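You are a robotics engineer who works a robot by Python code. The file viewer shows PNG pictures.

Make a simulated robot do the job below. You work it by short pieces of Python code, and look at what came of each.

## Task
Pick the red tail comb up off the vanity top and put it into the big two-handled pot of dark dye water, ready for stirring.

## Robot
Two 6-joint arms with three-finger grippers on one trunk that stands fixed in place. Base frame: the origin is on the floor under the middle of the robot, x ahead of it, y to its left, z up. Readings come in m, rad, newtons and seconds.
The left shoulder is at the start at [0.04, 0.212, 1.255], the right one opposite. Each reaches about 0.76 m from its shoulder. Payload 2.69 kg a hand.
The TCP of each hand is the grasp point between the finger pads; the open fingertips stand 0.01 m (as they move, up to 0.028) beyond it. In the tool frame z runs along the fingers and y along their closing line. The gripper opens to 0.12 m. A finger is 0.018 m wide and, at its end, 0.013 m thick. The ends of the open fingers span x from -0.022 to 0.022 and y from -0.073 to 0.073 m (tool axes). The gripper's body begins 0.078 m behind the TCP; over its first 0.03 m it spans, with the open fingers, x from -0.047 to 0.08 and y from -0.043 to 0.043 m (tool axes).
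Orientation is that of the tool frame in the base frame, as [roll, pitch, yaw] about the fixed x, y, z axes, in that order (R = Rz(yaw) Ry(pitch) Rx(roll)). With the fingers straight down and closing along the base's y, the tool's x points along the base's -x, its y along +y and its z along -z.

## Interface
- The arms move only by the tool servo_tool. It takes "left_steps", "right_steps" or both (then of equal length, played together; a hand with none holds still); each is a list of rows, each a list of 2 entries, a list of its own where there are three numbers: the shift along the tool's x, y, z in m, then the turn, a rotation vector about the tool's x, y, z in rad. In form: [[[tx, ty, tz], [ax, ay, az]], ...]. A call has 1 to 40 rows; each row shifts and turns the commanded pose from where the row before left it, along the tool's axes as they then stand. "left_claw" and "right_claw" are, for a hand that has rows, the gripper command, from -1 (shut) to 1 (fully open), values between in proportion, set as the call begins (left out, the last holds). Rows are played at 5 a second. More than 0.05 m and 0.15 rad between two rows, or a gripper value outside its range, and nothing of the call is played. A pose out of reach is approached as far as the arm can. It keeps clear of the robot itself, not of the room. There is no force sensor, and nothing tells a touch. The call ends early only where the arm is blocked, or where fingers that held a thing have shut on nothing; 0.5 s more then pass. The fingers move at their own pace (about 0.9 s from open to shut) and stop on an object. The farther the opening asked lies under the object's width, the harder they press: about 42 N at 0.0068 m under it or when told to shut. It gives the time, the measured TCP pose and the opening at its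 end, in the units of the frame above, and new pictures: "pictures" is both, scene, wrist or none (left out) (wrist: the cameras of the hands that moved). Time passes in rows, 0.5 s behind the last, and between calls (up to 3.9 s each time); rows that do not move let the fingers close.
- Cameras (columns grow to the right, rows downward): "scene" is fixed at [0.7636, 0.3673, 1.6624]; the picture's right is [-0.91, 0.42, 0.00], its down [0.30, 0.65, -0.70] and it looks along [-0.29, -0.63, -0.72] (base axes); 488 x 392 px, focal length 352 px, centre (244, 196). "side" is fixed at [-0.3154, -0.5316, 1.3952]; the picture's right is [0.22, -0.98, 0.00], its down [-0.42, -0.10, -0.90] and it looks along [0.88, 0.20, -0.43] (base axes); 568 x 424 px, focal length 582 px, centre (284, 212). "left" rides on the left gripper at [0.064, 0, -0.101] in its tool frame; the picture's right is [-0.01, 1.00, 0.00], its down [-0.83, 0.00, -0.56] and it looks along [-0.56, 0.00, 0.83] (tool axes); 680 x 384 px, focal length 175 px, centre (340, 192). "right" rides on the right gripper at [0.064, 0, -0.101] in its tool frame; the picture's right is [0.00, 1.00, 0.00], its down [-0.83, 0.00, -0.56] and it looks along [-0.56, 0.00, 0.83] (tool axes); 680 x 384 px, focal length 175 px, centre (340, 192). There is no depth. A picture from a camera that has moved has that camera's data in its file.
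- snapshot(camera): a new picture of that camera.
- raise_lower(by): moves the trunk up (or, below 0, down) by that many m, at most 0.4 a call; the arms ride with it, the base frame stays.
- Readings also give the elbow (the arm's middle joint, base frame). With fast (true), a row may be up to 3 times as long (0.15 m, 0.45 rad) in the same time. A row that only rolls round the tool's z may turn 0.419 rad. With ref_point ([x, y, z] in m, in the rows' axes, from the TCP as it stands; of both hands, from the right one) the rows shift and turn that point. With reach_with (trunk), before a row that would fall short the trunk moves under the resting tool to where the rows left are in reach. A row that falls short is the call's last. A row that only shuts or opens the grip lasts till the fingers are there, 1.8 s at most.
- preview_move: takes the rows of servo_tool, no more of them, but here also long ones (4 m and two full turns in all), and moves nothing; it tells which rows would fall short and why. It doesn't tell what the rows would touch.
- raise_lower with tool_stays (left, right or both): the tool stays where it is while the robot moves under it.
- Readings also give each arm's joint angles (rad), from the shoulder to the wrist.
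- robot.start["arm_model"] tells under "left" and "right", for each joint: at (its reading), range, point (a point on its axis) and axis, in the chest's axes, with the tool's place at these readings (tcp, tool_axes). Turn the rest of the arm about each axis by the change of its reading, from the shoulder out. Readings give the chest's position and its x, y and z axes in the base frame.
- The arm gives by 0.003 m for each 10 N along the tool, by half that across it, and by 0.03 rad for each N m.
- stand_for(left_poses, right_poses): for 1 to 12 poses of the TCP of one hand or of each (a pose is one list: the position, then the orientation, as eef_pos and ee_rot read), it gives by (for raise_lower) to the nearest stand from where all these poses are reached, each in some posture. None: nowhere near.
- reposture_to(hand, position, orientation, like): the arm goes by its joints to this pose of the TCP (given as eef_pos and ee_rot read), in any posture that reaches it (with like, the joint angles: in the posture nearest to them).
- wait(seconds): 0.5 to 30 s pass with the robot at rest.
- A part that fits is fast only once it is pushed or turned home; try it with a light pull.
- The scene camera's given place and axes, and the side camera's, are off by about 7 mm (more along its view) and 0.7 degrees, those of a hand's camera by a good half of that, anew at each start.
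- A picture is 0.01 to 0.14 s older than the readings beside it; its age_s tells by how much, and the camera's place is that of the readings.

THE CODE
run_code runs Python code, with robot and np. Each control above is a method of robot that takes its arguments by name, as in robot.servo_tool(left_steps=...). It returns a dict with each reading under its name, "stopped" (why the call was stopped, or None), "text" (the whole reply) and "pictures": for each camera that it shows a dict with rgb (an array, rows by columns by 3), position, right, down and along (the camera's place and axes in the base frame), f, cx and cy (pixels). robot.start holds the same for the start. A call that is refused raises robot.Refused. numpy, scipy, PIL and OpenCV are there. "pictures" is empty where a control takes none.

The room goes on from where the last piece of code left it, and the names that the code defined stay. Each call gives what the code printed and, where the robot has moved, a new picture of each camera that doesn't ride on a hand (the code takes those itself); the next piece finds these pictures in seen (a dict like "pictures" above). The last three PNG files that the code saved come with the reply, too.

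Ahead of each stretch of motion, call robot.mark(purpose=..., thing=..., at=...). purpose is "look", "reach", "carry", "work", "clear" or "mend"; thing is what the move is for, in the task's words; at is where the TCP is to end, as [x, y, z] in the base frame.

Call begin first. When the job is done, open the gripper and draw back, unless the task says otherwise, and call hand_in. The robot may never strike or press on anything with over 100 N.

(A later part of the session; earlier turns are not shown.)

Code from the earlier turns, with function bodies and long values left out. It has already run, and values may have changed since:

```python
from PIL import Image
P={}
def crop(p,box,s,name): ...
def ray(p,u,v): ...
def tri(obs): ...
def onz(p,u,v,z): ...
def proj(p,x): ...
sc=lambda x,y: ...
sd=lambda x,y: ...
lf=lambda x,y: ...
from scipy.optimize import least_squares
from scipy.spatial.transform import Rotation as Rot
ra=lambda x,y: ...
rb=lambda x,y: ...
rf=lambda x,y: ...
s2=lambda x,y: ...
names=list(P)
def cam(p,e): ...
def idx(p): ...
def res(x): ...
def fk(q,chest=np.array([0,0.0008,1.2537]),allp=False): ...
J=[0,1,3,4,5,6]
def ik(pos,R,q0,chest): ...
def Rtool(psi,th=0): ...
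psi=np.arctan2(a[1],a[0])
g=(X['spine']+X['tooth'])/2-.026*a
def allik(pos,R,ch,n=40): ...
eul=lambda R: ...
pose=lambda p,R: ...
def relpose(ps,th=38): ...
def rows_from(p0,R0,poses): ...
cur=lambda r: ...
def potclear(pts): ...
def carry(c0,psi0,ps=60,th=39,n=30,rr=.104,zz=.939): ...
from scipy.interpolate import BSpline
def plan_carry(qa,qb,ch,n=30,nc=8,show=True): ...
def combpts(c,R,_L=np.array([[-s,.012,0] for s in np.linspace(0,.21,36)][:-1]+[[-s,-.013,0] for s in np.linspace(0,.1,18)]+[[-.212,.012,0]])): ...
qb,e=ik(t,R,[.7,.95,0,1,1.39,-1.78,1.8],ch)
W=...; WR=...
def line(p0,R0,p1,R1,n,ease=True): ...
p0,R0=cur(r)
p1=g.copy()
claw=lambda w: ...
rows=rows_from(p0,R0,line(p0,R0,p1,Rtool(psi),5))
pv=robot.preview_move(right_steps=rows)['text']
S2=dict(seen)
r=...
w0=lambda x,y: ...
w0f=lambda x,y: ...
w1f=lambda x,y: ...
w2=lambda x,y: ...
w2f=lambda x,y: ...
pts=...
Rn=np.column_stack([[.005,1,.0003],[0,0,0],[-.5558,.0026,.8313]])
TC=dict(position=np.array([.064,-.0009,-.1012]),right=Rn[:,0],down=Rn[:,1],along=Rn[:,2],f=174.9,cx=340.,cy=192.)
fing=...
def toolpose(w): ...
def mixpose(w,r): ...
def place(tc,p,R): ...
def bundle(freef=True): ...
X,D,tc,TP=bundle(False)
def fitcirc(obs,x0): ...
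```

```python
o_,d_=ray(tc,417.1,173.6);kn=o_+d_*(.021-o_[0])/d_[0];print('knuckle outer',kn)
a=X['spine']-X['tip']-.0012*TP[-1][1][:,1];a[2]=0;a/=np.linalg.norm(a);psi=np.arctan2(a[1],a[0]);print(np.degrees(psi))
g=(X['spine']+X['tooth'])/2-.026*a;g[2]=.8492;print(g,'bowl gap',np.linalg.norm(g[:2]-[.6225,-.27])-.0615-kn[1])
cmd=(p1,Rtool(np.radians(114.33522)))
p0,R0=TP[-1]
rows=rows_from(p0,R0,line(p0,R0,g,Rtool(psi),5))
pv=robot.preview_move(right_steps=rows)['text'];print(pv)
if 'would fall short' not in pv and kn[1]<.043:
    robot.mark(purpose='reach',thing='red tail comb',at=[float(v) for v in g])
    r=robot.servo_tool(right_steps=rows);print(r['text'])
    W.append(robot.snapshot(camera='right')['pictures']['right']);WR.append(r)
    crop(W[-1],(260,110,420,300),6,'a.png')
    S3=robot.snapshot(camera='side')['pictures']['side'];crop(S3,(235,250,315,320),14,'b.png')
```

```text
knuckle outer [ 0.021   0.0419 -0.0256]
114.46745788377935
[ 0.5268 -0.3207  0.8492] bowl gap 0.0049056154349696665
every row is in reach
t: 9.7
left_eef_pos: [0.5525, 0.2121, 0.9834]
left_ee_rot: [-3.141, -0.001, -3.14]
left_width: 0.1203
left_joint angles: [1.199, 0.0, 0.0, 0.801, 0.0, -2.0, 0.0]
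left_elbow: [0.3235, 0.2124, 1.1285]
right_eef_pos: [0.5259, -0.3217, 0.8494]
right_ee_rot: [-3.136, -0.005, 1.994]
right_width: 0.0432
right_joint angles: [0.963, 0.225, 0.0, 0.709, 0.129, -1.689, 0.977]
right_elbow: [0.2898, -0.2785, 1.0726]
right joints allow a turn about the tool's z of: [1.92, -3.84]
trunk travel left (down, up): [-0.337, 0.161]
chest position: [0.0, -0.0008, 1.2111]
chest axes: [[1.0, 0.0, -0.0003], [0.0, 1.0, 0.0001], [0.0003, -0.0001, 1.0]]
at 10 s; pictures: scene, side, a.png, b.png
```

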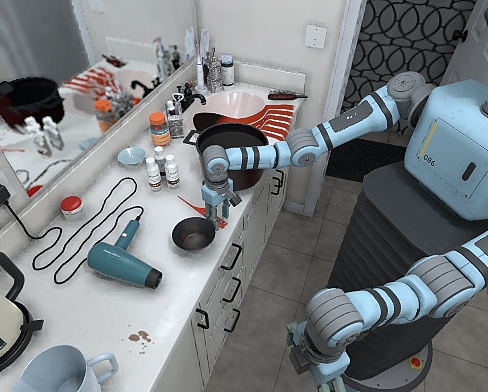

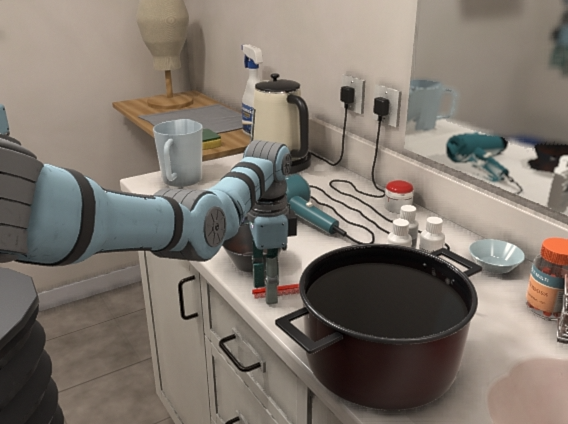

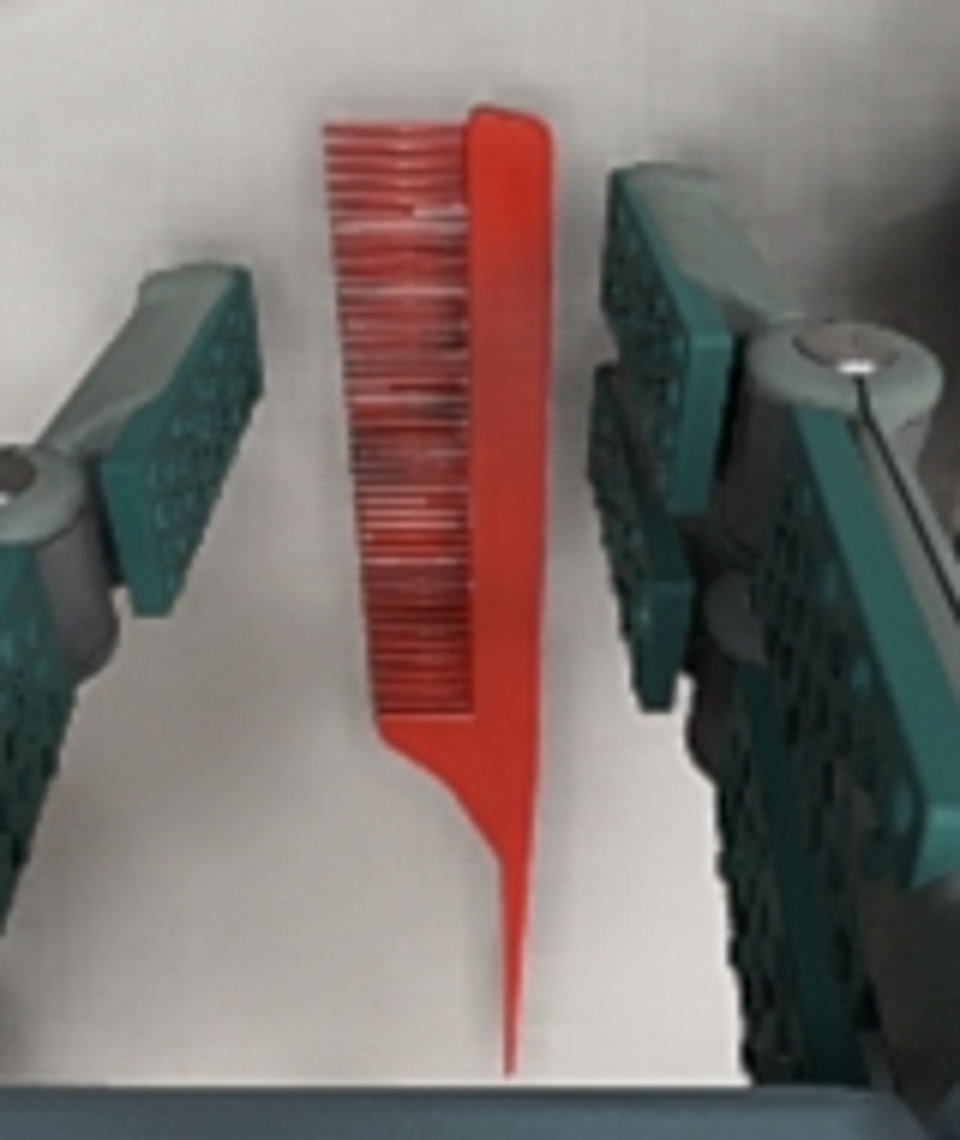

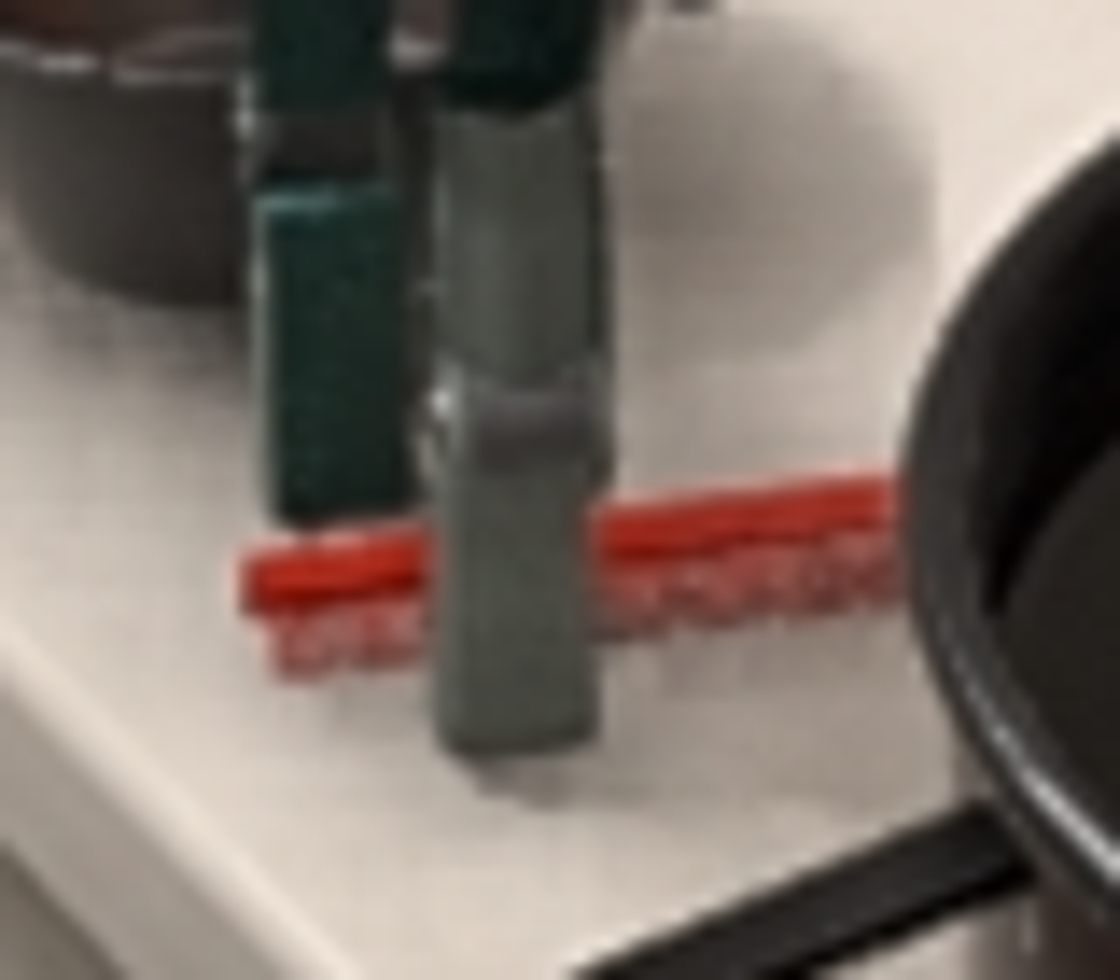

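```python
w3=lambda x,y:(W[3],260+x/6,110+y/6)
pts['spine'].append(w3(553,116));pts['tooth'].append(w3(321,126));pts['tip'].append(w3(509,1079));pts['notch'].append(w3(472,714));pts['shoulder'].append(w3(379,738))
X,D,tc,TP=bundle(False)
print(TP[-1])
for k in ['spine','tooth','tip','shoulder','notch']:print(k,TP[-1][1].T@(X[k]-TP[-1][0]))
for nm,pt in [('outer',[0,-.0218-.011,.0274]),('dbl',[.013,.0218,.0274])]:
    print(nm,(proj(D[id(P['side'])],TP[-1][0]+TP[-1][1]@pt)-[235,250])*14)
for k in ['spine','tooth']:print(k,(proj(D[id(P['side'])],X[k])-[235,250])*14)
```

```text
cost 30.571353729498405 110
[[-0.0022 -0.0053 -0.0013 -0.0058  0.0167  0.0045]
 [ 0.0045 -0.0012  0.002   0.0041  0.003  -0.0091]
 [-0.0015 -0.001   0.0021 -0.0062 -0.0009 -0.0058]
 [-0.0052  0.0065  0.004  -0.0055 -0.002  -0.001 ]] [ 0.0089  0.0273  0.0081  0.0129  0.      0.     -0.     -0.    ]
spine [ 0.5277 -0.2909  0.8231] [0.0004 0.0004 0.0013]
tooth [ 0.5043 -0.3028  0.823 ] [0.0004 0.0005 0.0013]
tip [ 0.6128 -0.4812  0.8235] [0.0008 0.0013 0.0015]
notch [ 0.5583 -0.3815  0.8235] [0.0006 0.0011 0.0018]
shoulder [ 0.5464 -0.3928  0.8233] [0.0005 0.0009 0.0015]
h1 [ 0.296  -0.3877  0.9366] [0.001  0.0009 0.0013]
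h2 [ 0.2458 -0.443   0.938 ] [0.0011 0.001  0.0013]
h3 [ 0.5408 -0.6088  0.936 ] [0.0016 0.0018 0.0019]
h4 [ 0.4916 -0.6637  0.9376] [0.0016 0.0021 0.0019]
stain [ 0.8455 -0.0632  0.8208] [0.002  0.0014 0.002 ]
dot [ 0.855  -0.095   0.8164] [0.0091 0.0051 0.0083]
redlid [ 0.9286 -0.5313  0.873 ] [0.0026 0.0024 0.0024]
(array([ 0.5259, -0.3219,  0.8495]), array([[-0.4094,  0.9123, -0.0068],
       [ 0.9123,  0.4095,  0.0023],
       [ 0.0049, -0.0052, -1.    ]]))
spine [0.0274 0.0145 0.0265]
tooth [ 0.0261 -0.0117  0.0267]
tip [-0.181   0.0142  0.025 ]
shoulder [-0.0732 -0.0102  0.0258]
notch [-0.0678  0.0053  0.0257]
outer [521.2067 745.822 ]
dbl [340.4675 519.6037]
spine [238.1995 557.1763]
tooth [282.1772 671.1485]
at 10 s; pictures: none, as the robot has not moved
```

```python
r=robot.servo_tool(right_steps=[[[0,.0006,.0015],[0,0,0]]]);print(r['right_eef_pos'],r['right_ee_rot'],r['stopped'])
r=robot.servo_tool(right_steps=[[[0,0,0],[0,0,0]]],right_claw=claw(.022));print(r['text'])
W4=robot.snapshot(camera='right')['pictures']['right'];r4=r
crop(W4,(260,110,420,300),6,'a.png')
S3=robot.snapshot(camera='side')['pictures']['side'];crop(S3,(235,250,315,320),14,'b.png')
```

```text
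[0.5244, -0.3218, 0.8485] [-3.14, -0.001, 1.994] None
t: 11.3
left_eef_pos: [0.5513, 0.2119, 0.984]
left_ee_rot: [-3.141, -0.001, -3.14]
left_width: 0.1203
left_joint angles: [1.199, 0.0, 0.0, 0.801, 0.0, -2.0, 0.0]
left_elbow: [0.3235, 0.2124, 1.1285]
right_eef_pos: [0.5249, -0.3216, 0.8486]
right_ee_rot: [3.14, -0.002, 1.99]
right_width: 0.0276
right_joint angles: [0.958, 0.227, 0.0, 0.716, 0.133, -1.684, 0.979]
right_elbow: [0.2892, -0.2789, 1.0644]
right joints allow a turn about the tool's z of: [1.92, -3.84]
trunk travel left (down, up): [-0.337, 0.161]
chest position: [-0.0007, -0.0011, 1.2095]
chest axes: [[1.0, 0.0, 0.0005], [0.0, 1.0, -0.0003], [-0.0005, 0.0003, 1.0]]
at 11 s; pictures: scene, side, a.png, b.png
```

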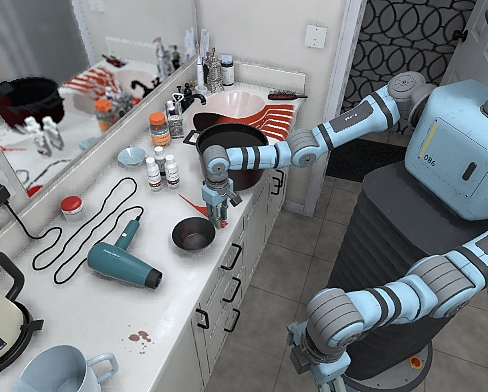

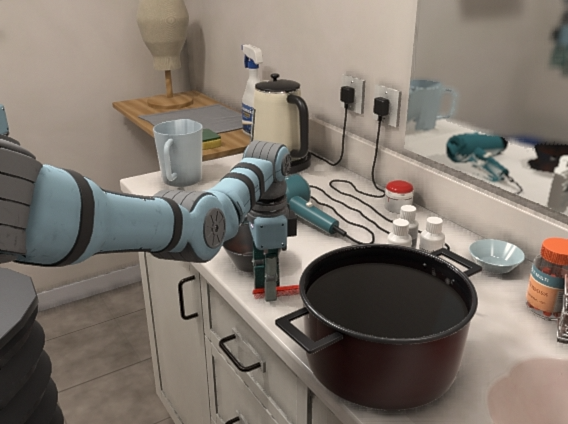

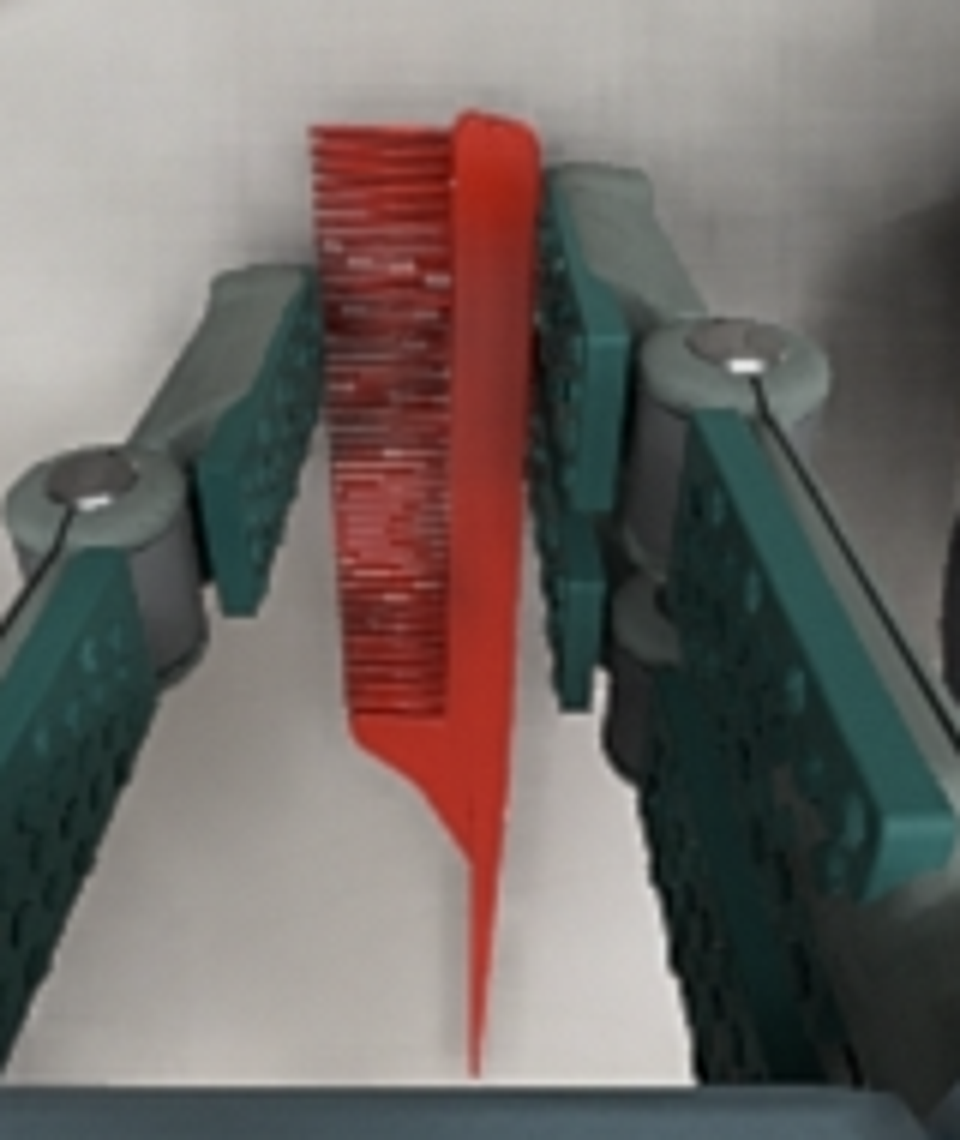

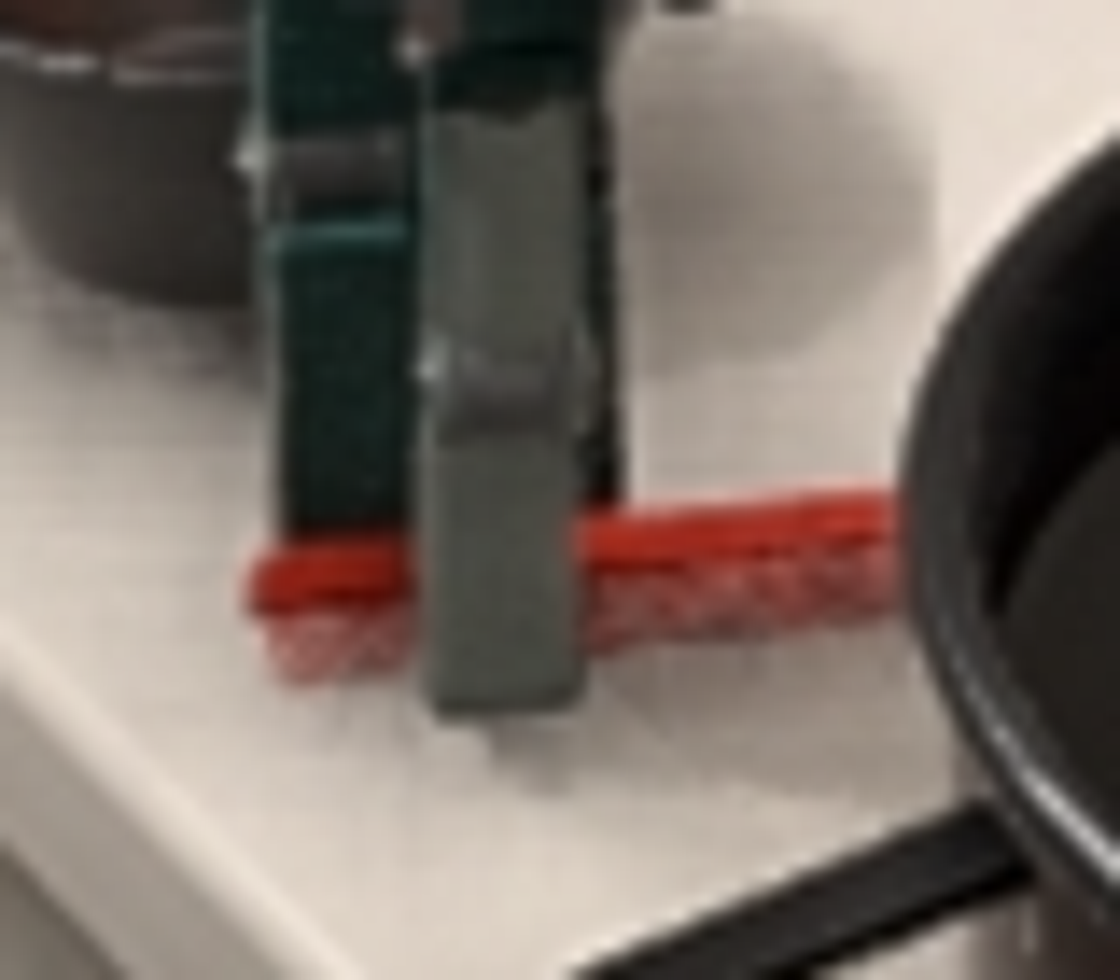

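```python
from scipy.ndimage import map_coordinates
import cv2
ang=np.linspace(0,2*np.pi,1440,endpoint=False)
def ring(x,an=ang): return np.column_stack([x[0]+x[3]*np.cos(an),x[1]+x[3]*np.sin(an),np.full(len(an),x[2])])
x0=np.array([.394,-.5255,.946,.1185,.0045]);E=[]
for p in [P['scene'],P['side'],P['right'],W[0],W[1]]:
    c=D[id(p)];G=p['rgb'].astype(float).mean(2);n0=len(E)
    for t in np.linspace(0,2*np.pi,120,endpoint=False):
        q=ring(x0,np.array([t]))[0];tg=np.array([-np.sin(t),np.cos(t),0]);d=q-c['position'];n=np.cross(tg,d);n/=np.linalg.norm(n)
        if n@(q-x0[:3])<0:n=-n
        a_=proj(c,q+n*x0[4]);nn=proj(c,q+n*(x0[4]+.001))-a_;nn/=np.linalg.norm(nn)
        ss=np.linspace(-3.5,3.5,71);uv=a_+ss[:,None]*nn
        if uv.min()<1 or uv[:,0].max()>G.shape[1]-1 or uv[:,1].max()>G.shape[0]-1: continue
        v=map_coordinates(G,[uv[:,1]-.5,uv[:,0]-.5],order=1)
        if v[-12:].min()>140 and v[:15].max()<85:
            mid=(v[-10:].mean()+v[:15].mean())/2;i=np.argmax(v>mid);E.append((c,uv[i],n))
    print(len(E)-n0,end=' ')
def rr(x):
    Q=ring(x);out=[]
    for c,uv,n in E:
        o_,d_=ray(c,*uv);v=Q-o_;v=v-np.outer(v@d_,d_);i=np.argmin((v**2).sum(1));out.append((-v[i]@n-x[4])*1000)
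    return out+[(x[4]-.0045)*1000]
s=least_squares(rr,x0,loss='soft_l1',diff_step=None,x_scale=.001);RIM=s.x;print(RIM,np.std(s.fun))
w4=lambda x,y:(260+x/6,110+y/6)
for k,uv in dict(spine=w4(541,118),end=w4(470,110),tooth=w4(308,127),tip=w4(476,1079)).items():
    o_,d_=ray(tc,*uv);print(k,o_+d_*(.026-o_[2])/d_[2])
pc=np.array([RIM[0],RIM[1],0]);EXT=.0283;SG=.028
def potclear(pts):
    r=np.linalg.norm(pts[:,:2]-pc[:2],axis=1);z=pts[:,2]
    return np.min(np.hypot(r-RIM[3],np.maximum(z-RIM[2],0)))-RIM[4]
def relpose(ps=60,th=39,over=.014,gap=.0035):
    ps,th=np.radians([ps,th]);R=Rtool(ps,th);b=np.array([np.cos(ps),np.sin(ps),0])
    con=pc+(RIM[3]-.0008)*b+[0,0,RIM[2]]-R[:,2]*(RIM[4]+gap)
    return con-R[:,0]*(SG-over)-EXT*R[:,2],R
tE,RE=relpose();print('end',tE,'tip',tE+RE@[-.182,.012,.027],'finger low',tE+RE@[-.022,0,.028])
ch=np.array([0,-.0008,1.2105]);pG,RG=mixpose(W4,r4)
qa,e=ik(pG,RG,r4['right_joint angles'],ch);print(qa,r4['right_joint angles'])
tP=tE+[0,0,.016]+.006*RE[:,0]
qb,e=ik(tP,RE,qb,ch);print(qb,e)
o=plan_carry(qa,qb,ch,n=20)
```

```text
30 51 55 24 10 [ 0.3938 -0.5259  0.9452  0.1177  0.0046] 1.059392103727825
spine [0.0275 0.0134 0.026 ]
end [0.0283 0.0053 0.026 ]
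tooth [ 0.0263 -0.0132  0.026 ]
tip [-0.1841  0.0068  0.026 ]
end [ 0.4353 -0.4539  0.9647] tip [ 0.3835 -0.5677  0.8292] finger low [ 0.4356 -0.4535  0.9291]
[ 0.9547  0.2247  0.      0.7242  0.1323 -1.6898  0.983 ] [0.958, 0.227, 0.0, 0.716, 0.133, -1.684, 0.979]
[ 0.6764  0.963   0.      1.0546  1.4388 -1.7768  1.8438] 2.266201287576241e-12
[ 0.526 -0.321  0.821] [ 0.95  0.22  0.72  0.13 -1.69  0.98] clr 0.078 tip [ 0.612 -0.485  0.82 ] yaw/tilt/roll [114.   0.   0.]
[ 0.527 -0.324  0.839] [ 0.98  0.23  0.75  0.13 -1.75  0.99] clr 0.076 tip [ 0.611 -0.488  0.838] yaw/tilt/roll [113.   0.  -0.]
[ 0.528 -0.328  0.857] [ 1.01  0.24  0.76  0.12 -1.8   1.01] clr 0.073 tip [ 0.607 -0.494  0.857] yaw/tilt/roll [112.  -0.  -1.]
[ 0.529 -0.332  0.875] [ 1.04  0.24  0.77  0.1  -1.84  1.05] clr 0.068 tip [ 0.601 -0.502  0.877] yaw/tilt/roll [109.  -1.  -1.]
[ 0.53  -0.338  0.892] [ 1.08  0.25  0.77  0.09 -1.87  1.1 ] clr 0.062 tip [ 0.593 -0.511  0.896] yaw/tilt/roll [106.  -1.  -2.]
[ 0.532 -0.344  0.908] [ 1.11  0.25  0.76  0.07 -1.9   1.15] clr 0.055 tip [ 0.582 -0.522  0.914] yaw/tilt/roll [102.  -2.  -2.]
[ 0.533 -0.352  0.923] [ 1.15  0.26  0.75  0.06 -1.92  1.22] clr 0.047 tip [ 0.569 -0.532  0.932] yaw/tilt/roll [97. -3. -2.]
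[ 0.534 -0.36   0.937] [ 1.18  0.28  0.73  0.05 -1.93  1.29] clr 0.037 tip [ 0.554 -0.543  0.947] yaw/tilt/roll [92. -3. -1.]
[ 0.535 -0.368  0.95 ] [ 1.21  0.3   0.72  0.06 -1.94  1.36] clr 0.026 tip [ 0.538 -0.552  0.959] yaw/tilt/roll [87. -3. -0.]
[ 0.535 -0.377  0.962] [ 1.24  0.33  0.71  0.09 -1.95  1.43] clr 0.02 tip [ 0.522 -0.561  0.967] yaw/tilt/roll [82. -1.  1.]
[ 0.535 -0.387  0.972] [ 1.25  0.36  0.7   0.14 -1.95  1.5 ] clr 0.02 tip [ 0.505 -0.569  0.97 ] yaw/tilt/roll [77.  1.  1.]
[ 0.533 -0.396  0.979] [ 1.26  0.41  0.7   0.2  -1.95  1.57] clr 0.02 tip [ 0.489 -0.575  0.967] yaw/tilt/roll [73.  4.  2.]
[ 0.53  -0.405  0.984] [ 1.26  0.46  0.71  0.29 -1.96  1.63] clr 0.022 tip [ 0.474 -0.579  0.961] yaw/tilt/roll [69.  8.  2.]
[ 0.525 -0.412  0.988] [ 1.24  0.52  0.74  0.41 -1.96  1.68] clr 0.021 tip [ 0.46  -0.581  0.95 ] yaw/tilt/roll [65. 12.  2.]
[ 0.518 -0.42   0.989] [ 1.2   0.59  0.77  0.54 -1.97  1.73] clr 0.02 tip [ 0.448 -0.582  0.937] yaw/tilt/roll [63. 17.  2.]
[ 0.509 -0.426  0.99 ] [ 1.15  0.65  0.81  0.68 -1.96  1.77] clr 0.02 tip [ 0.436 -0.582  0.923] yaw/tilt/roll [61. 21.  1.]
[ 0.498 -0.431  0.988] [ 1.08  0.72  0.86  0.84 -1.95  1.8 ] clr 0.02 tip [ 0.426 -0.58   0.908] yaw/tilt/roll [60. 26.  1.]
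[ 0.486 -0.434  0.984] [ 1.    0.78  0.9   0.99 -1.93  1.82] clr 0.02 tip [ 0.416 -0.578  0.893] yaw/tilt/roll [60. 30.  0.]
[ 0.473 -0.435  0.978] [ 0.9   0.84  0.95  1.14 -1.9   1.84] clr 0.019 tip [ 0.406 -0.574  0.878] yaw/tilt/roll [60. 33. -0.]
[ 0.46  -0.435  0.971] [ 0.8   0.9   1.    1.29 -1.84  1.85] clr 0.018 tip [ 0.396 -0.569  0.862] yaw/tilt/roll [60. 36. -0.]
[ 0.447 -0.434  0.962] [ 0.68  0.96  1.05  1.44 -1.78  1.84] clr 0.016 tip [ 0.385 -0.564  0.847] yaw/tilt/roll [60. 39. -0.]
at 11 s; pictures: none, as the robot has not moved
```

```python
cv=lambda ob:[(D[id(p)],u_,v) for p,u_,v in ob]
bt=tri(cv([sc(241,342),sd(803,90),w0f(635,521)]));print('bottle cap',bt)
from scipy.interpolate import CubicSpline
cs=CubicSpline(np.linspace(0,1,len(o)),np.array([k[0] for k in o]))
f=np.linspace(0,1,23);f=.5*f+.5*(3*f*f-2*f**3)
path=[fk(q,ch) for q in cs(f)];path=[(p,Rot.from_matrix(R).as_matrix()) for p,R in path]
dmin=min(np.linalg.norm((p+R@[-.184,.007,.026]-bt[0])[:2]) for p,R in path);print('tail to bottle axis',dmin)
rows=rows_from(*path[0],path[1:])
print(max(np.linalg.norm(x[0]) for x in rows),max(np.linalg.norm(x[1]) for x in rows))
pv=robot.preview_move(right_steps=rows)['text'];print(pv)
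if 'would fall short' not in pv and dmin>.04:
    robot.mark(purpose='carry',thing='red tail comb',at=[float(v) for v in tE])
    r=robot.servo_tool(right_steps=rows);print(r['text']);print(tP,eul(RE))
    W5=robot.snapshot(camera='right')['pictures']['right'];r5=r
    crop(W5,(0,0,680,384),2,'a.png')
    S5=robot.snapshot(camera='side')['pictures']['side'];crop(S5,(270,170,490,350),5,'b.png')
    C5=robot.snapshot(camera='scene')['pictures']['scene'];crop(C5,(175,100,295,200),9,'c.png')
```

```text
bottle cap (array([ 0.6059, -0.5381,  0.944 ]), [0.0013, 0.0005, 0.0014])
tail to bottle axis 0.030979656829184903
0.01752440995416362 0.10914970677643271
every row is in reach
at 11 s; pictures: scene, side
```

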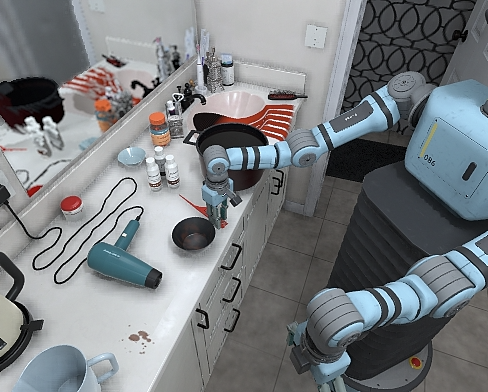

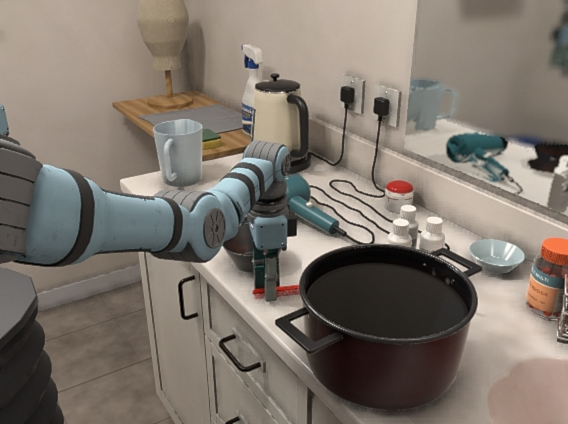

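```python
def plan_carry2(qa,qb,ch,n=24,nc=9):
    kn=np.concatenate([[0]*3,np.linspace(0,1,nc-2),[1]*3]);ts=np.linspace(0,1,n+1)
    B=BSpline(kn,np.eye(nc),3)(ts)
    Ta,Ra=fk(qa,ch);ca=Ta+EXT*Ra[:,2]
    def path(x):
        out=[]
        for qq in B@np.vstack([qa[J],x.reshape(-1,6),qb[J]]):
            q=np.zeros(7);q[J]=qq;T,R=fk(q,ch);out.append((q,T,R))
        return out
    def r(x):
        o=path(x);e=[];cs=[];tp=[]
        for t,(q,T,R) in zip(ts,o):
            c=T+EXT*R[:,2];cp=combpts(c,R);cs.append(c);tp.append(cp[-1])
            need=.016+.007*min(1,(1-t)/.3);w=np.clip((.2-t)/.12,0,1)
            e+=[30*max(0,need-potclear(cp)),30*max(0,.046-np.linalg.norm((cp[-1]-bt[0])[:2])),10*max(0,-1.965-q[5]),5*max(0,.55-q[3]),.25*R[2,1]]
            e+=list(w*8*(c-ca)[:2])+list(w*1.5*Rot.from_matrix(Ra.T@R).as_rotvec())
        cs=np.array(cs);tp=np.array(tp);Q=np.array([k[0] for k in o])
        e+=list(2*np.diff(cs,axis=0).ravel())+list(12*np.diff(cs,2,axis=0).ravel())+list(np.diff(tp,axis=0).ravel())+list(8*np.diff(tp,2,axis=0).ravel())+list(np.diff(Q,2,axis=0).ravel())
        return np.array(e)
    x0=np.linalg.lstsq(B,cs(ts)[:,J],rcond=None)[0][1:-1]
    return path(least_squares(r,x0.ravel(),max_nfev=40).x)
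o=plan_carry2(qa,qb,ch)
cs2=CubicSpline(np.linspace(0,1,len(o)),np.array([k[0] for k in o]))
f=np.linspace(0,1,25);f=.5*f+.5*(3*f*f-2*f**3)
path=[fk(q,ch) for q in cs2(f)];path=[(p,Rot.from_matrix(R).as_matrix()) for p,R in path]
clr=[]
for q,(T,R) in zip(cs2(f),path):
    c=T+EXT*R[:,2];cp=combpts(c,R);clr.append(potclear(cp))
    print(c.round(3),q[J].round(2),round(clr[-1],3),'tip',cp[-1].round(3),np.degrees([np.arctan2(R[1,0],R[0,0]),np.arcsin(R[2,0]),np.arcsin(R[2,1])]).round(0))
dmin=min(np.linalg.norm((p+R@[-.184,.007,.026]-bt[0])[:2]) for p,R in path);print('tail to bottle axis',dmin)
rows=rows_from(*path[0],path[1:])
print(max(np.linalg.norm(x[0]) for x in rows),max(np.linalg.norm(x[1]) for x in rows))
pv=robot.preview_move(right_steps=rows)['text'];print(pv)
if 'would fall short' not in pv and dmin>.04 and min(clr)>.014:
    robot.mark(purpose='carry',thing='red tail comb',at=[float(v) for v in tE])
    r=robot.servo_tool(right_steps=rows);print(r['text']);print(tP,eul(RE))
    W5=robot.snapshot(camera='right')['pictures']['right'];r5=r
    crop(W5,(0,0,680,384),2,'a.png')
    S5=robot.snapshot(camera='side')['pictures']['side'];crop(S5,(270,170,490,350),5,'b.png')
    C5=robot.snapshot(camera='scene')['pictures']['scene'];crop(C5,(175,100,295,200),9,'c.png')
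```

```text
[ 0.526 -0.321  0.821] [ 0.95  0.22  0.72  0.13 -1.69  0.98] 0.078 tip [ 0.612 -0.485  0.82 ] [114.   0.   0.]
[ 0.526 -0.321  0.829] [ 0.96  0.23  0.75  0.13 -1.72  0.98] 0.078 tip [ 0.612 -0.484  0.828] [114.   0.   0.]
[ 0.526 -0.321  0.839] [ 0.97  0.23  0.78  0.13 -1.76  0.99] 0.078 tip [ 0.612 -0.484  0.838] [114.   0.  -0.]
[ 0.526 -0.321  0.85 ] [ 0.97  0.23  0.81  0.13 -1.8   0.99] 0.078 tip [ 0.611 -0.484  0.849] [114.   0.  -0.]
[ 0.526 -0.32   0.862] [ 0.99  0.23  0.83  0.12 -1.84  1.01] 0.078 tip [ 0.609 -0.485  0.862] [113.   0.  -1.]
[ 0.527 -0.319  0.876] [ 1.01  0.22  0.85  0.11 -1.88  1.04] 0.077 tip [ 0.605 -0.487  0.876] [111.  -0.  -1.]
[ 0.528 -0.32   0.89 ] [ 1.04  0.22  0.85  0.1  -1.91  1.09] 0.075 tip [ 0.597 -0.49   0.892] [108.  -1.  -1.]
[ 0.53  -0.321  0.904] [ 1.07  0.22  0.84  0.08 -1.93  1.15] 0.071 tip [ 0.588 -0.496  0.908] [105.  -1.  -2.]
[ 0.533 -0.324  0.919] [ 1.11  0.22  0.82  0.06 -1.95  1.23] 0.061 tip [ 0.576 -0.503  0.925] [100.  -2.  -2.]
[ 0.535 -0.33   0.933] [ 1.15  0.22  0.79  0.04 -1.96  1.3 ] 0.047 tip [ 0.562 -0.512  0.941] [95. -2. -1.]
[ 0.538 -0.338  0.947] [ 1.19  0.24  0.76  0.04 -1.97  1.38] 0.033 tip [ 0.548 -0.522  0.955] [89. -3. -1.]
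[ 0.54  -0.349  0.96 ] [ 1.23  0.26  0.73  0.06 -1.96  1.45] 0.025 tip [ 0.533 -0.533  0.966] [84. -2. -0.]
[ 0.54  -0.361  0.971] [ 1.26  0.3   0.7   0.1  -1.96  1.51] 0.023 tip [ 0.517 -0.544  0.972] [79. -0.  1.]
[ 0.54  -0.374  0.981] [ 1.28  0.35  0.69  0.16 -1.96  1.58] 0.023 tip [ 0.5   -0.554  0.972] [74.  3.  1.]
[ 0.537 -0.386  0.989] [ 1.29  0.41  0.69  0.26 -1.96  1.64] 0.024 tip [ 0.483 -0.561  0.966] [69.  7.  2.]
[ 0.533 -0.398  0.994] [ 1.27  0.48  0.7   0.37 -1.96  1.7 ] 0.024 tip [ 0.468 -0.567  0.957] [65. 12.  2.]
[ 0.526 -0.408  0.996] [ 1.24  0.55  0.73  0.5  -1.96  1.75] 0.023 tip [ 0.454 -0.57   0.945] [62. 16.  1.]
[ 0.517 -0.416  0.996] [ 1.19  0.62  0.78  0.63 -1.97  1.79] 0.022 tip [ 0.441 -0.571  0.931] [60. 21.  1.]
[ 0.507 -0.423  0.994] [ 1.13  0.68  0.82  0.77 -1.96  1.82] 0.021 tip [ 0.43  -0.572  0.917] [59. 25.  0.]
[ 0.496 -0.428  0.989] [ 1.06  0.74  0.87  0.91 -1.94  1.84] 0.02 tip [ 0.421 -0.572  0.902] [58. 28. -0.]
[ 0.485 -0.431  0.984] [ 0.98  0.8   0.92  1.04 -1.92  1.85] 0.019 tip [ 0.412 -0.571  0.888] [58. 31. -0.]
[ 0.473 -0.433  0.978] [ 0.89  0.85  0.96  1.16 -1.89  1.86] 0.018 tip [ 0.404 -0.569  0.875] [59. 34. -0.]
[ 0.463 -0.434  0.972] [ 0.81  0.89  1.    1.27 -1.85  1.85] 0.017 tip [ 0.397 -0.568  0.864] [59. 36. -0.]
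[ 0.454 -0.434  0.967] [ 0.74  0.93  1.03  1.36 -1.81  1.85] 0.017 tip [ 0.391 -0.566  0.854] [60. 38. -0.]
[ 0.447 -0.434  0.962] [ 0.68  0.96  1.05  1.44 -1.78  1.84] 0.016 tip [ 0.385 -0.564  0.847] [60. 39. -0.]
tail to bottle axis 0.04691111741382112
0.017239643389018146 0.10838622426013715
every row is in reach
t: 16.6
left_eef_pos: [0.5521, 0.2131, 0.9833]
left_ee_rot: [-3.141, -0.001, -3.14]
left_width: 0.1203
left_joint angles: [1.199, 0.0, 0.0, 0.801, 0.0, -2.0, 0.0]
left_elbow: [0.3235, 0.2124, 1.1285]
right_eef_pos: [0.4405, -0.4499, 0.9821]
right_ee_rot: [-3.137, -0.675, 1.046]
right_width: 0.0271
right_joint angles: [0.696, 0.951, 0.0, 1.033, 1.414, -1.785, 1.833]
right_elbow: [0.1706, -0.4497, 1.0977]
right joints allow a turn about the tool's z of: [1.047, -4.712]
trunk travel left (down, up): [-0.337, 0.161]
chest position: [-0.0001, 0.0, 1.211]
chest axes: [[1.0, 0.0, -0.0002], [0.0, 1.0, 0.0003], [0.0002, -0.0003, 1.0]]
[ 0.4377 -0.4499  0.9845] [ 3.1416 -0.6807  1.0472]
at 17 s; pictures: scene, side, a.png, b.png, c.png
```

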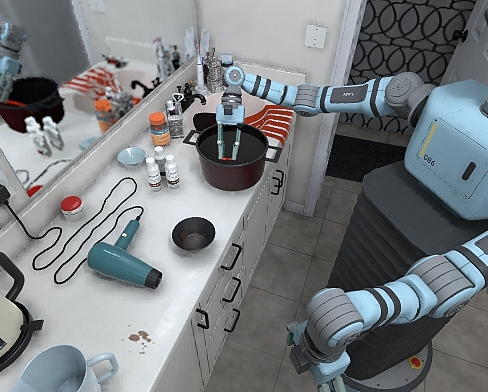

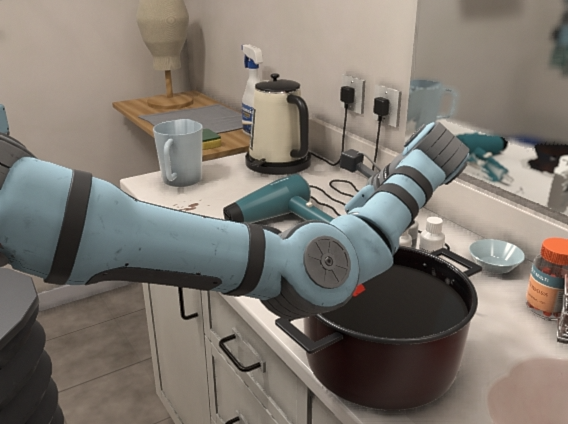

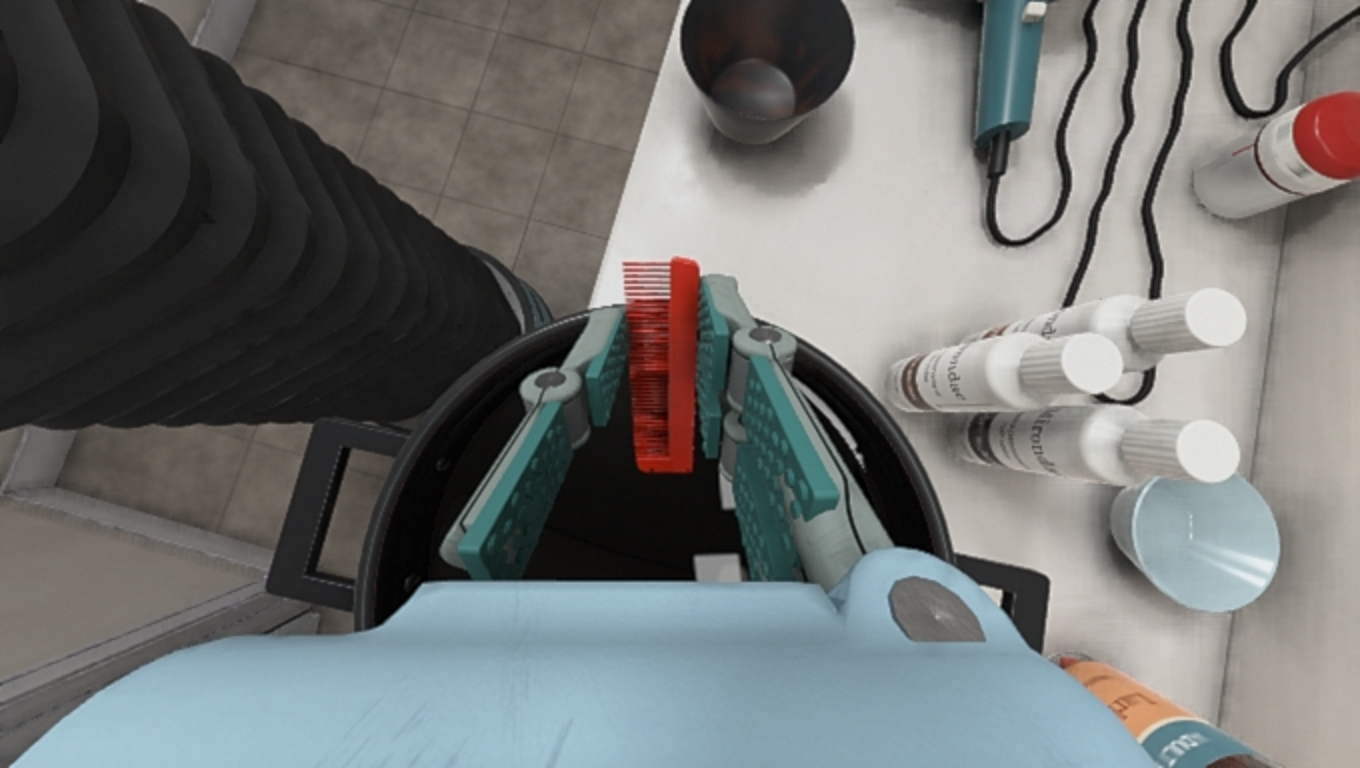

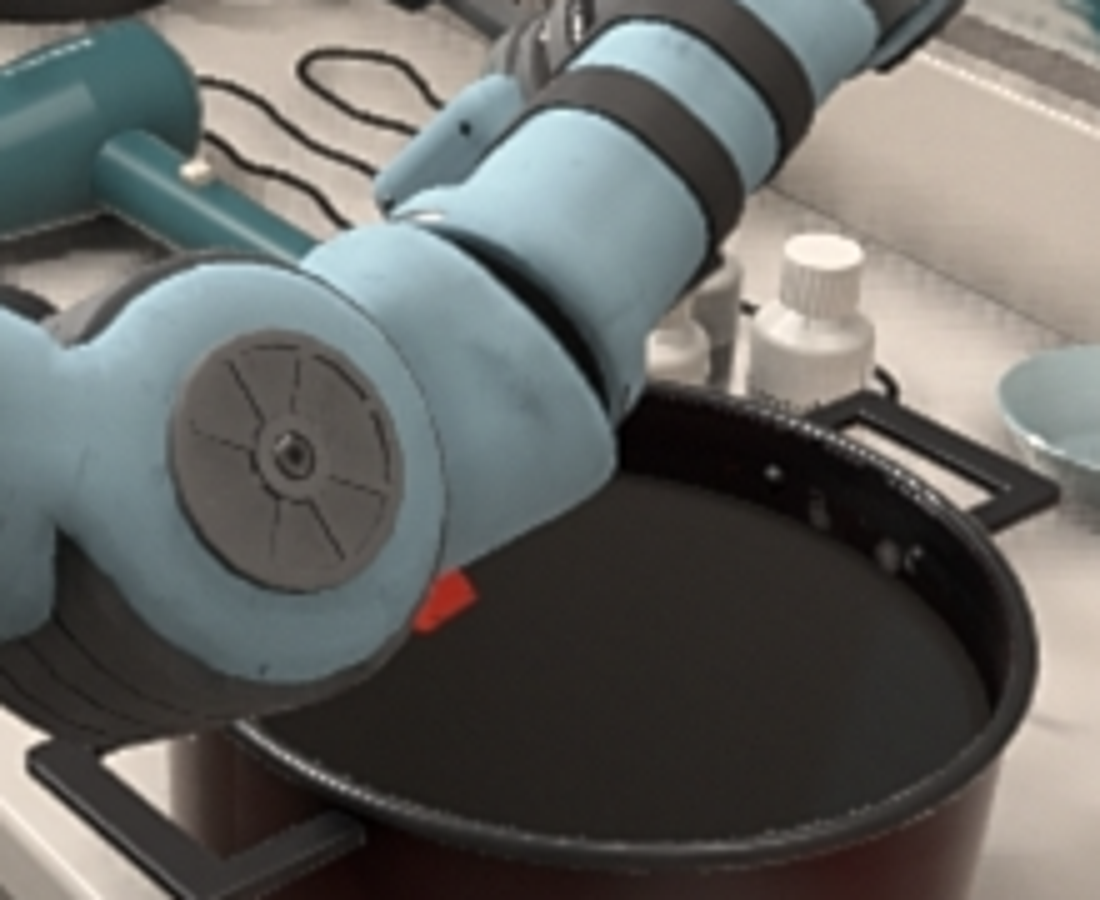

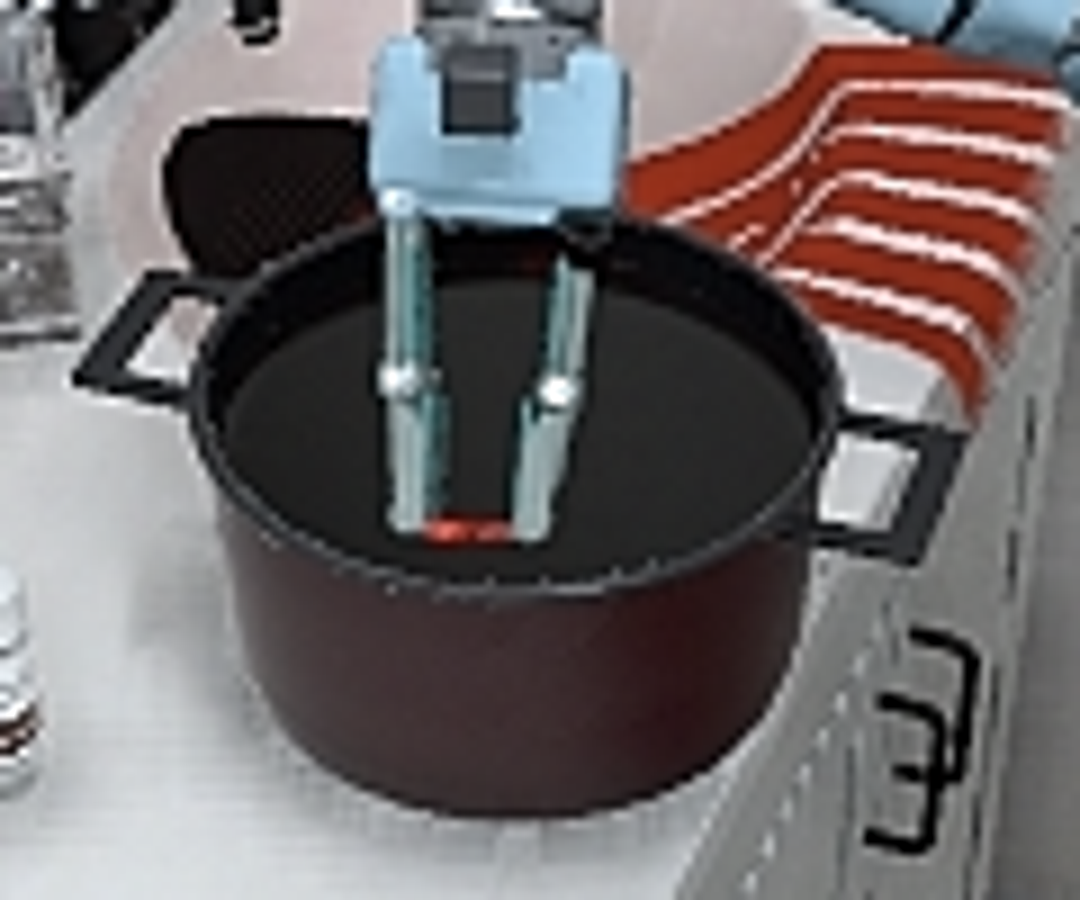

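```python
p5,R5=mixpose(W5,r5);c5=place(tc,p5,R5);print(p5,eul(R5),toolpose(W5)[0])
from PIL import ImageDraw
box=(170,110,500,330);sc_=4
im=Image.fromarray((255*(W5['rgb']/255)**.6).astype('uint8')).crop(box);im=im.resize((im.width*sc_,im.height*sc_),Image.BICUBIC);dr=ImageDraw.Draw(im)
for t in np.linspace(0,2*np.pi,120,endpoint=False):
    q=ring(RIM,np.array([t]))[0];tg=np.array([-np.sin(t),np.cos(t),0]);n=np.cross(tg,q-c5['position']);n/=np.linalg.norm(n)
    if (q-c5['position'])@c5['along']<.02: continue
    for sg in(1,-1):
        uv=(proj(c5,q+sg*n*RIM[4])-box[:2])*sc_;dr.ellipse([uv[0]-1.5,uv[1]-1.5,uv[0]+1.5,uv[1]+1.5],fill='yellow')
im.save('a.png')
o_,d_=ray(tc,333,236);wl=o_+d_*(.024-o_[2])/d_[2];print('waterline',wl,p5+R5@wl)
print('rim centre in tool',R5.T@(ring(RIM,np.array([np.radians(60)]))[0]-p5),'tip',p5+R5@[-.184,.007,.027])
```

```text
[ 0.4409 -0.4503  0.9825] [-3.1383 -0.6752  1.0461] [ 0.4413 -0.4507  0.9828]
waterline [-0.0759  0.      0.024 ] [ 0.4187 -0.4885  0.9163]
rim centre in tool [-0.0009 -0.0029  0.047 ] tip [ 0.3834 -0.5635  0.8463]
at 17 s; pictures: a.png
```

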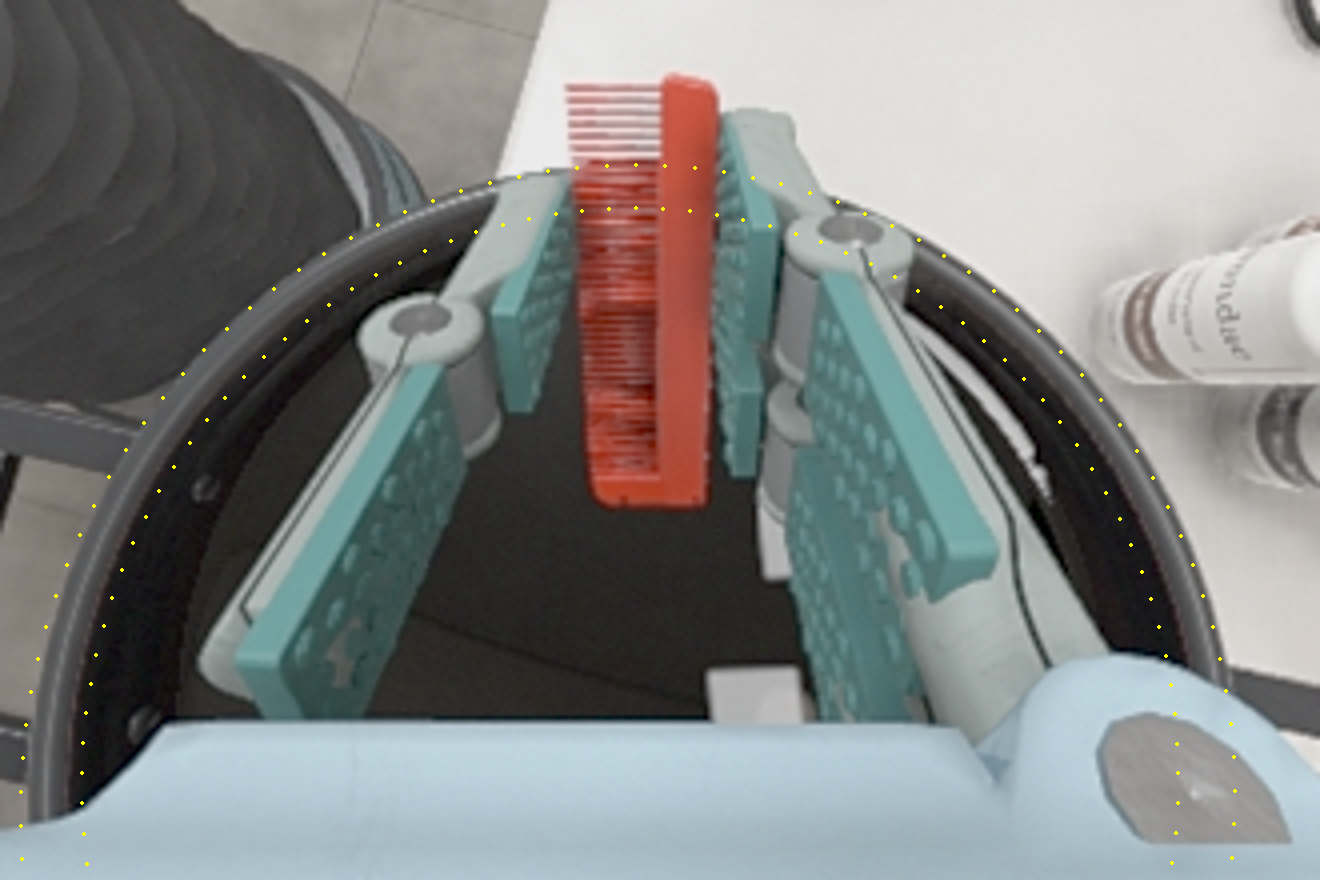

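```python
d=np.array([-.0135,-.001,.0115])
robot.mark(purpose='carry',thing='red tail comb',at=[float(v) for v in p5+R5@d])
r=robot.servo_tool(right_steps=[[[float(v) for v in d*k],[0,0,0]] for k in(.4,.35,.25)]);print(r['right_eef_pos'],r['right_ee_rot'],r['right_width'],r['stopped'])
W6=robot.snapshot(camera='right')['pictures']['right'];r6=r;p6,R6=mixpose(W6,r6)
rt=R6.T@(ring(RIM,np.array([np.radians(60)]))[0]-p6)
print('rim centre in tool',rt,'tip',p6+R6@[-.184,.007,.027])
crop(W6,(220,110,450,300),5,'a.png')
if r['stopped'] is None and rt[0]<.018 and rt[2]<.039:
    robot.mark(purpose='clear',thing='red tail comb',at=[.42,-.45,1.07])
    r=robot.servo_tool(right_steps=[[[0,0,0],[0,0,0]]],right_claw=claw(.042));print(r['text'])
    W7=robot.snapshot(camera='right')['pictures']['right'];r7=r
    crop(W7,(220,110,450,300),5,'b.png')
```

```text
[0.4378, -0.4537, 0.9656] [-3.137, -0.675, 1.046] 0.0271 None
rim centre in tool [ 0.0132 -0.0021  0.0368] tip [ 0.3803 -0.567   0.8295]
t: 18.0
left_eef_pos: [0.5523, 0.2131, 0.9831]
left_ee_rot: [-3.141, -0.001, -3.14]
left_width: 0.1203
left_joint angles: [1.199, 0.0, 0.0, 0.801, 0.0, -2.0, 0.0]
left_elbow: [0.3235, 0.2124, 1.1285]
right_eef_pos: [0.4379, -0.454, 0.9654]
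right_ee_rot: [-3.137, -0.675, 1.046]
right_width: 0.0419
right_joint angles: [0.658, 0.948, 0.0, 1.009, 1.419, -1.752, 1.791]
right_elbow: [0.1677, -0.4505, 1.0942]
right joints allow a turn about the tool's z of: [1.222, -4.712]
trunk travel left (down, up): [-0.337, 0.161]
chest position: [-0.0, 0.0001, 1.2109]
chest axes: [[1.0, 0.0, -0.0003], [0.0, 1.0, 0.0002], [0.0003, -0.0002, 1.0]]
at 18 s; pictures: scene, side, a.png, b.png
```

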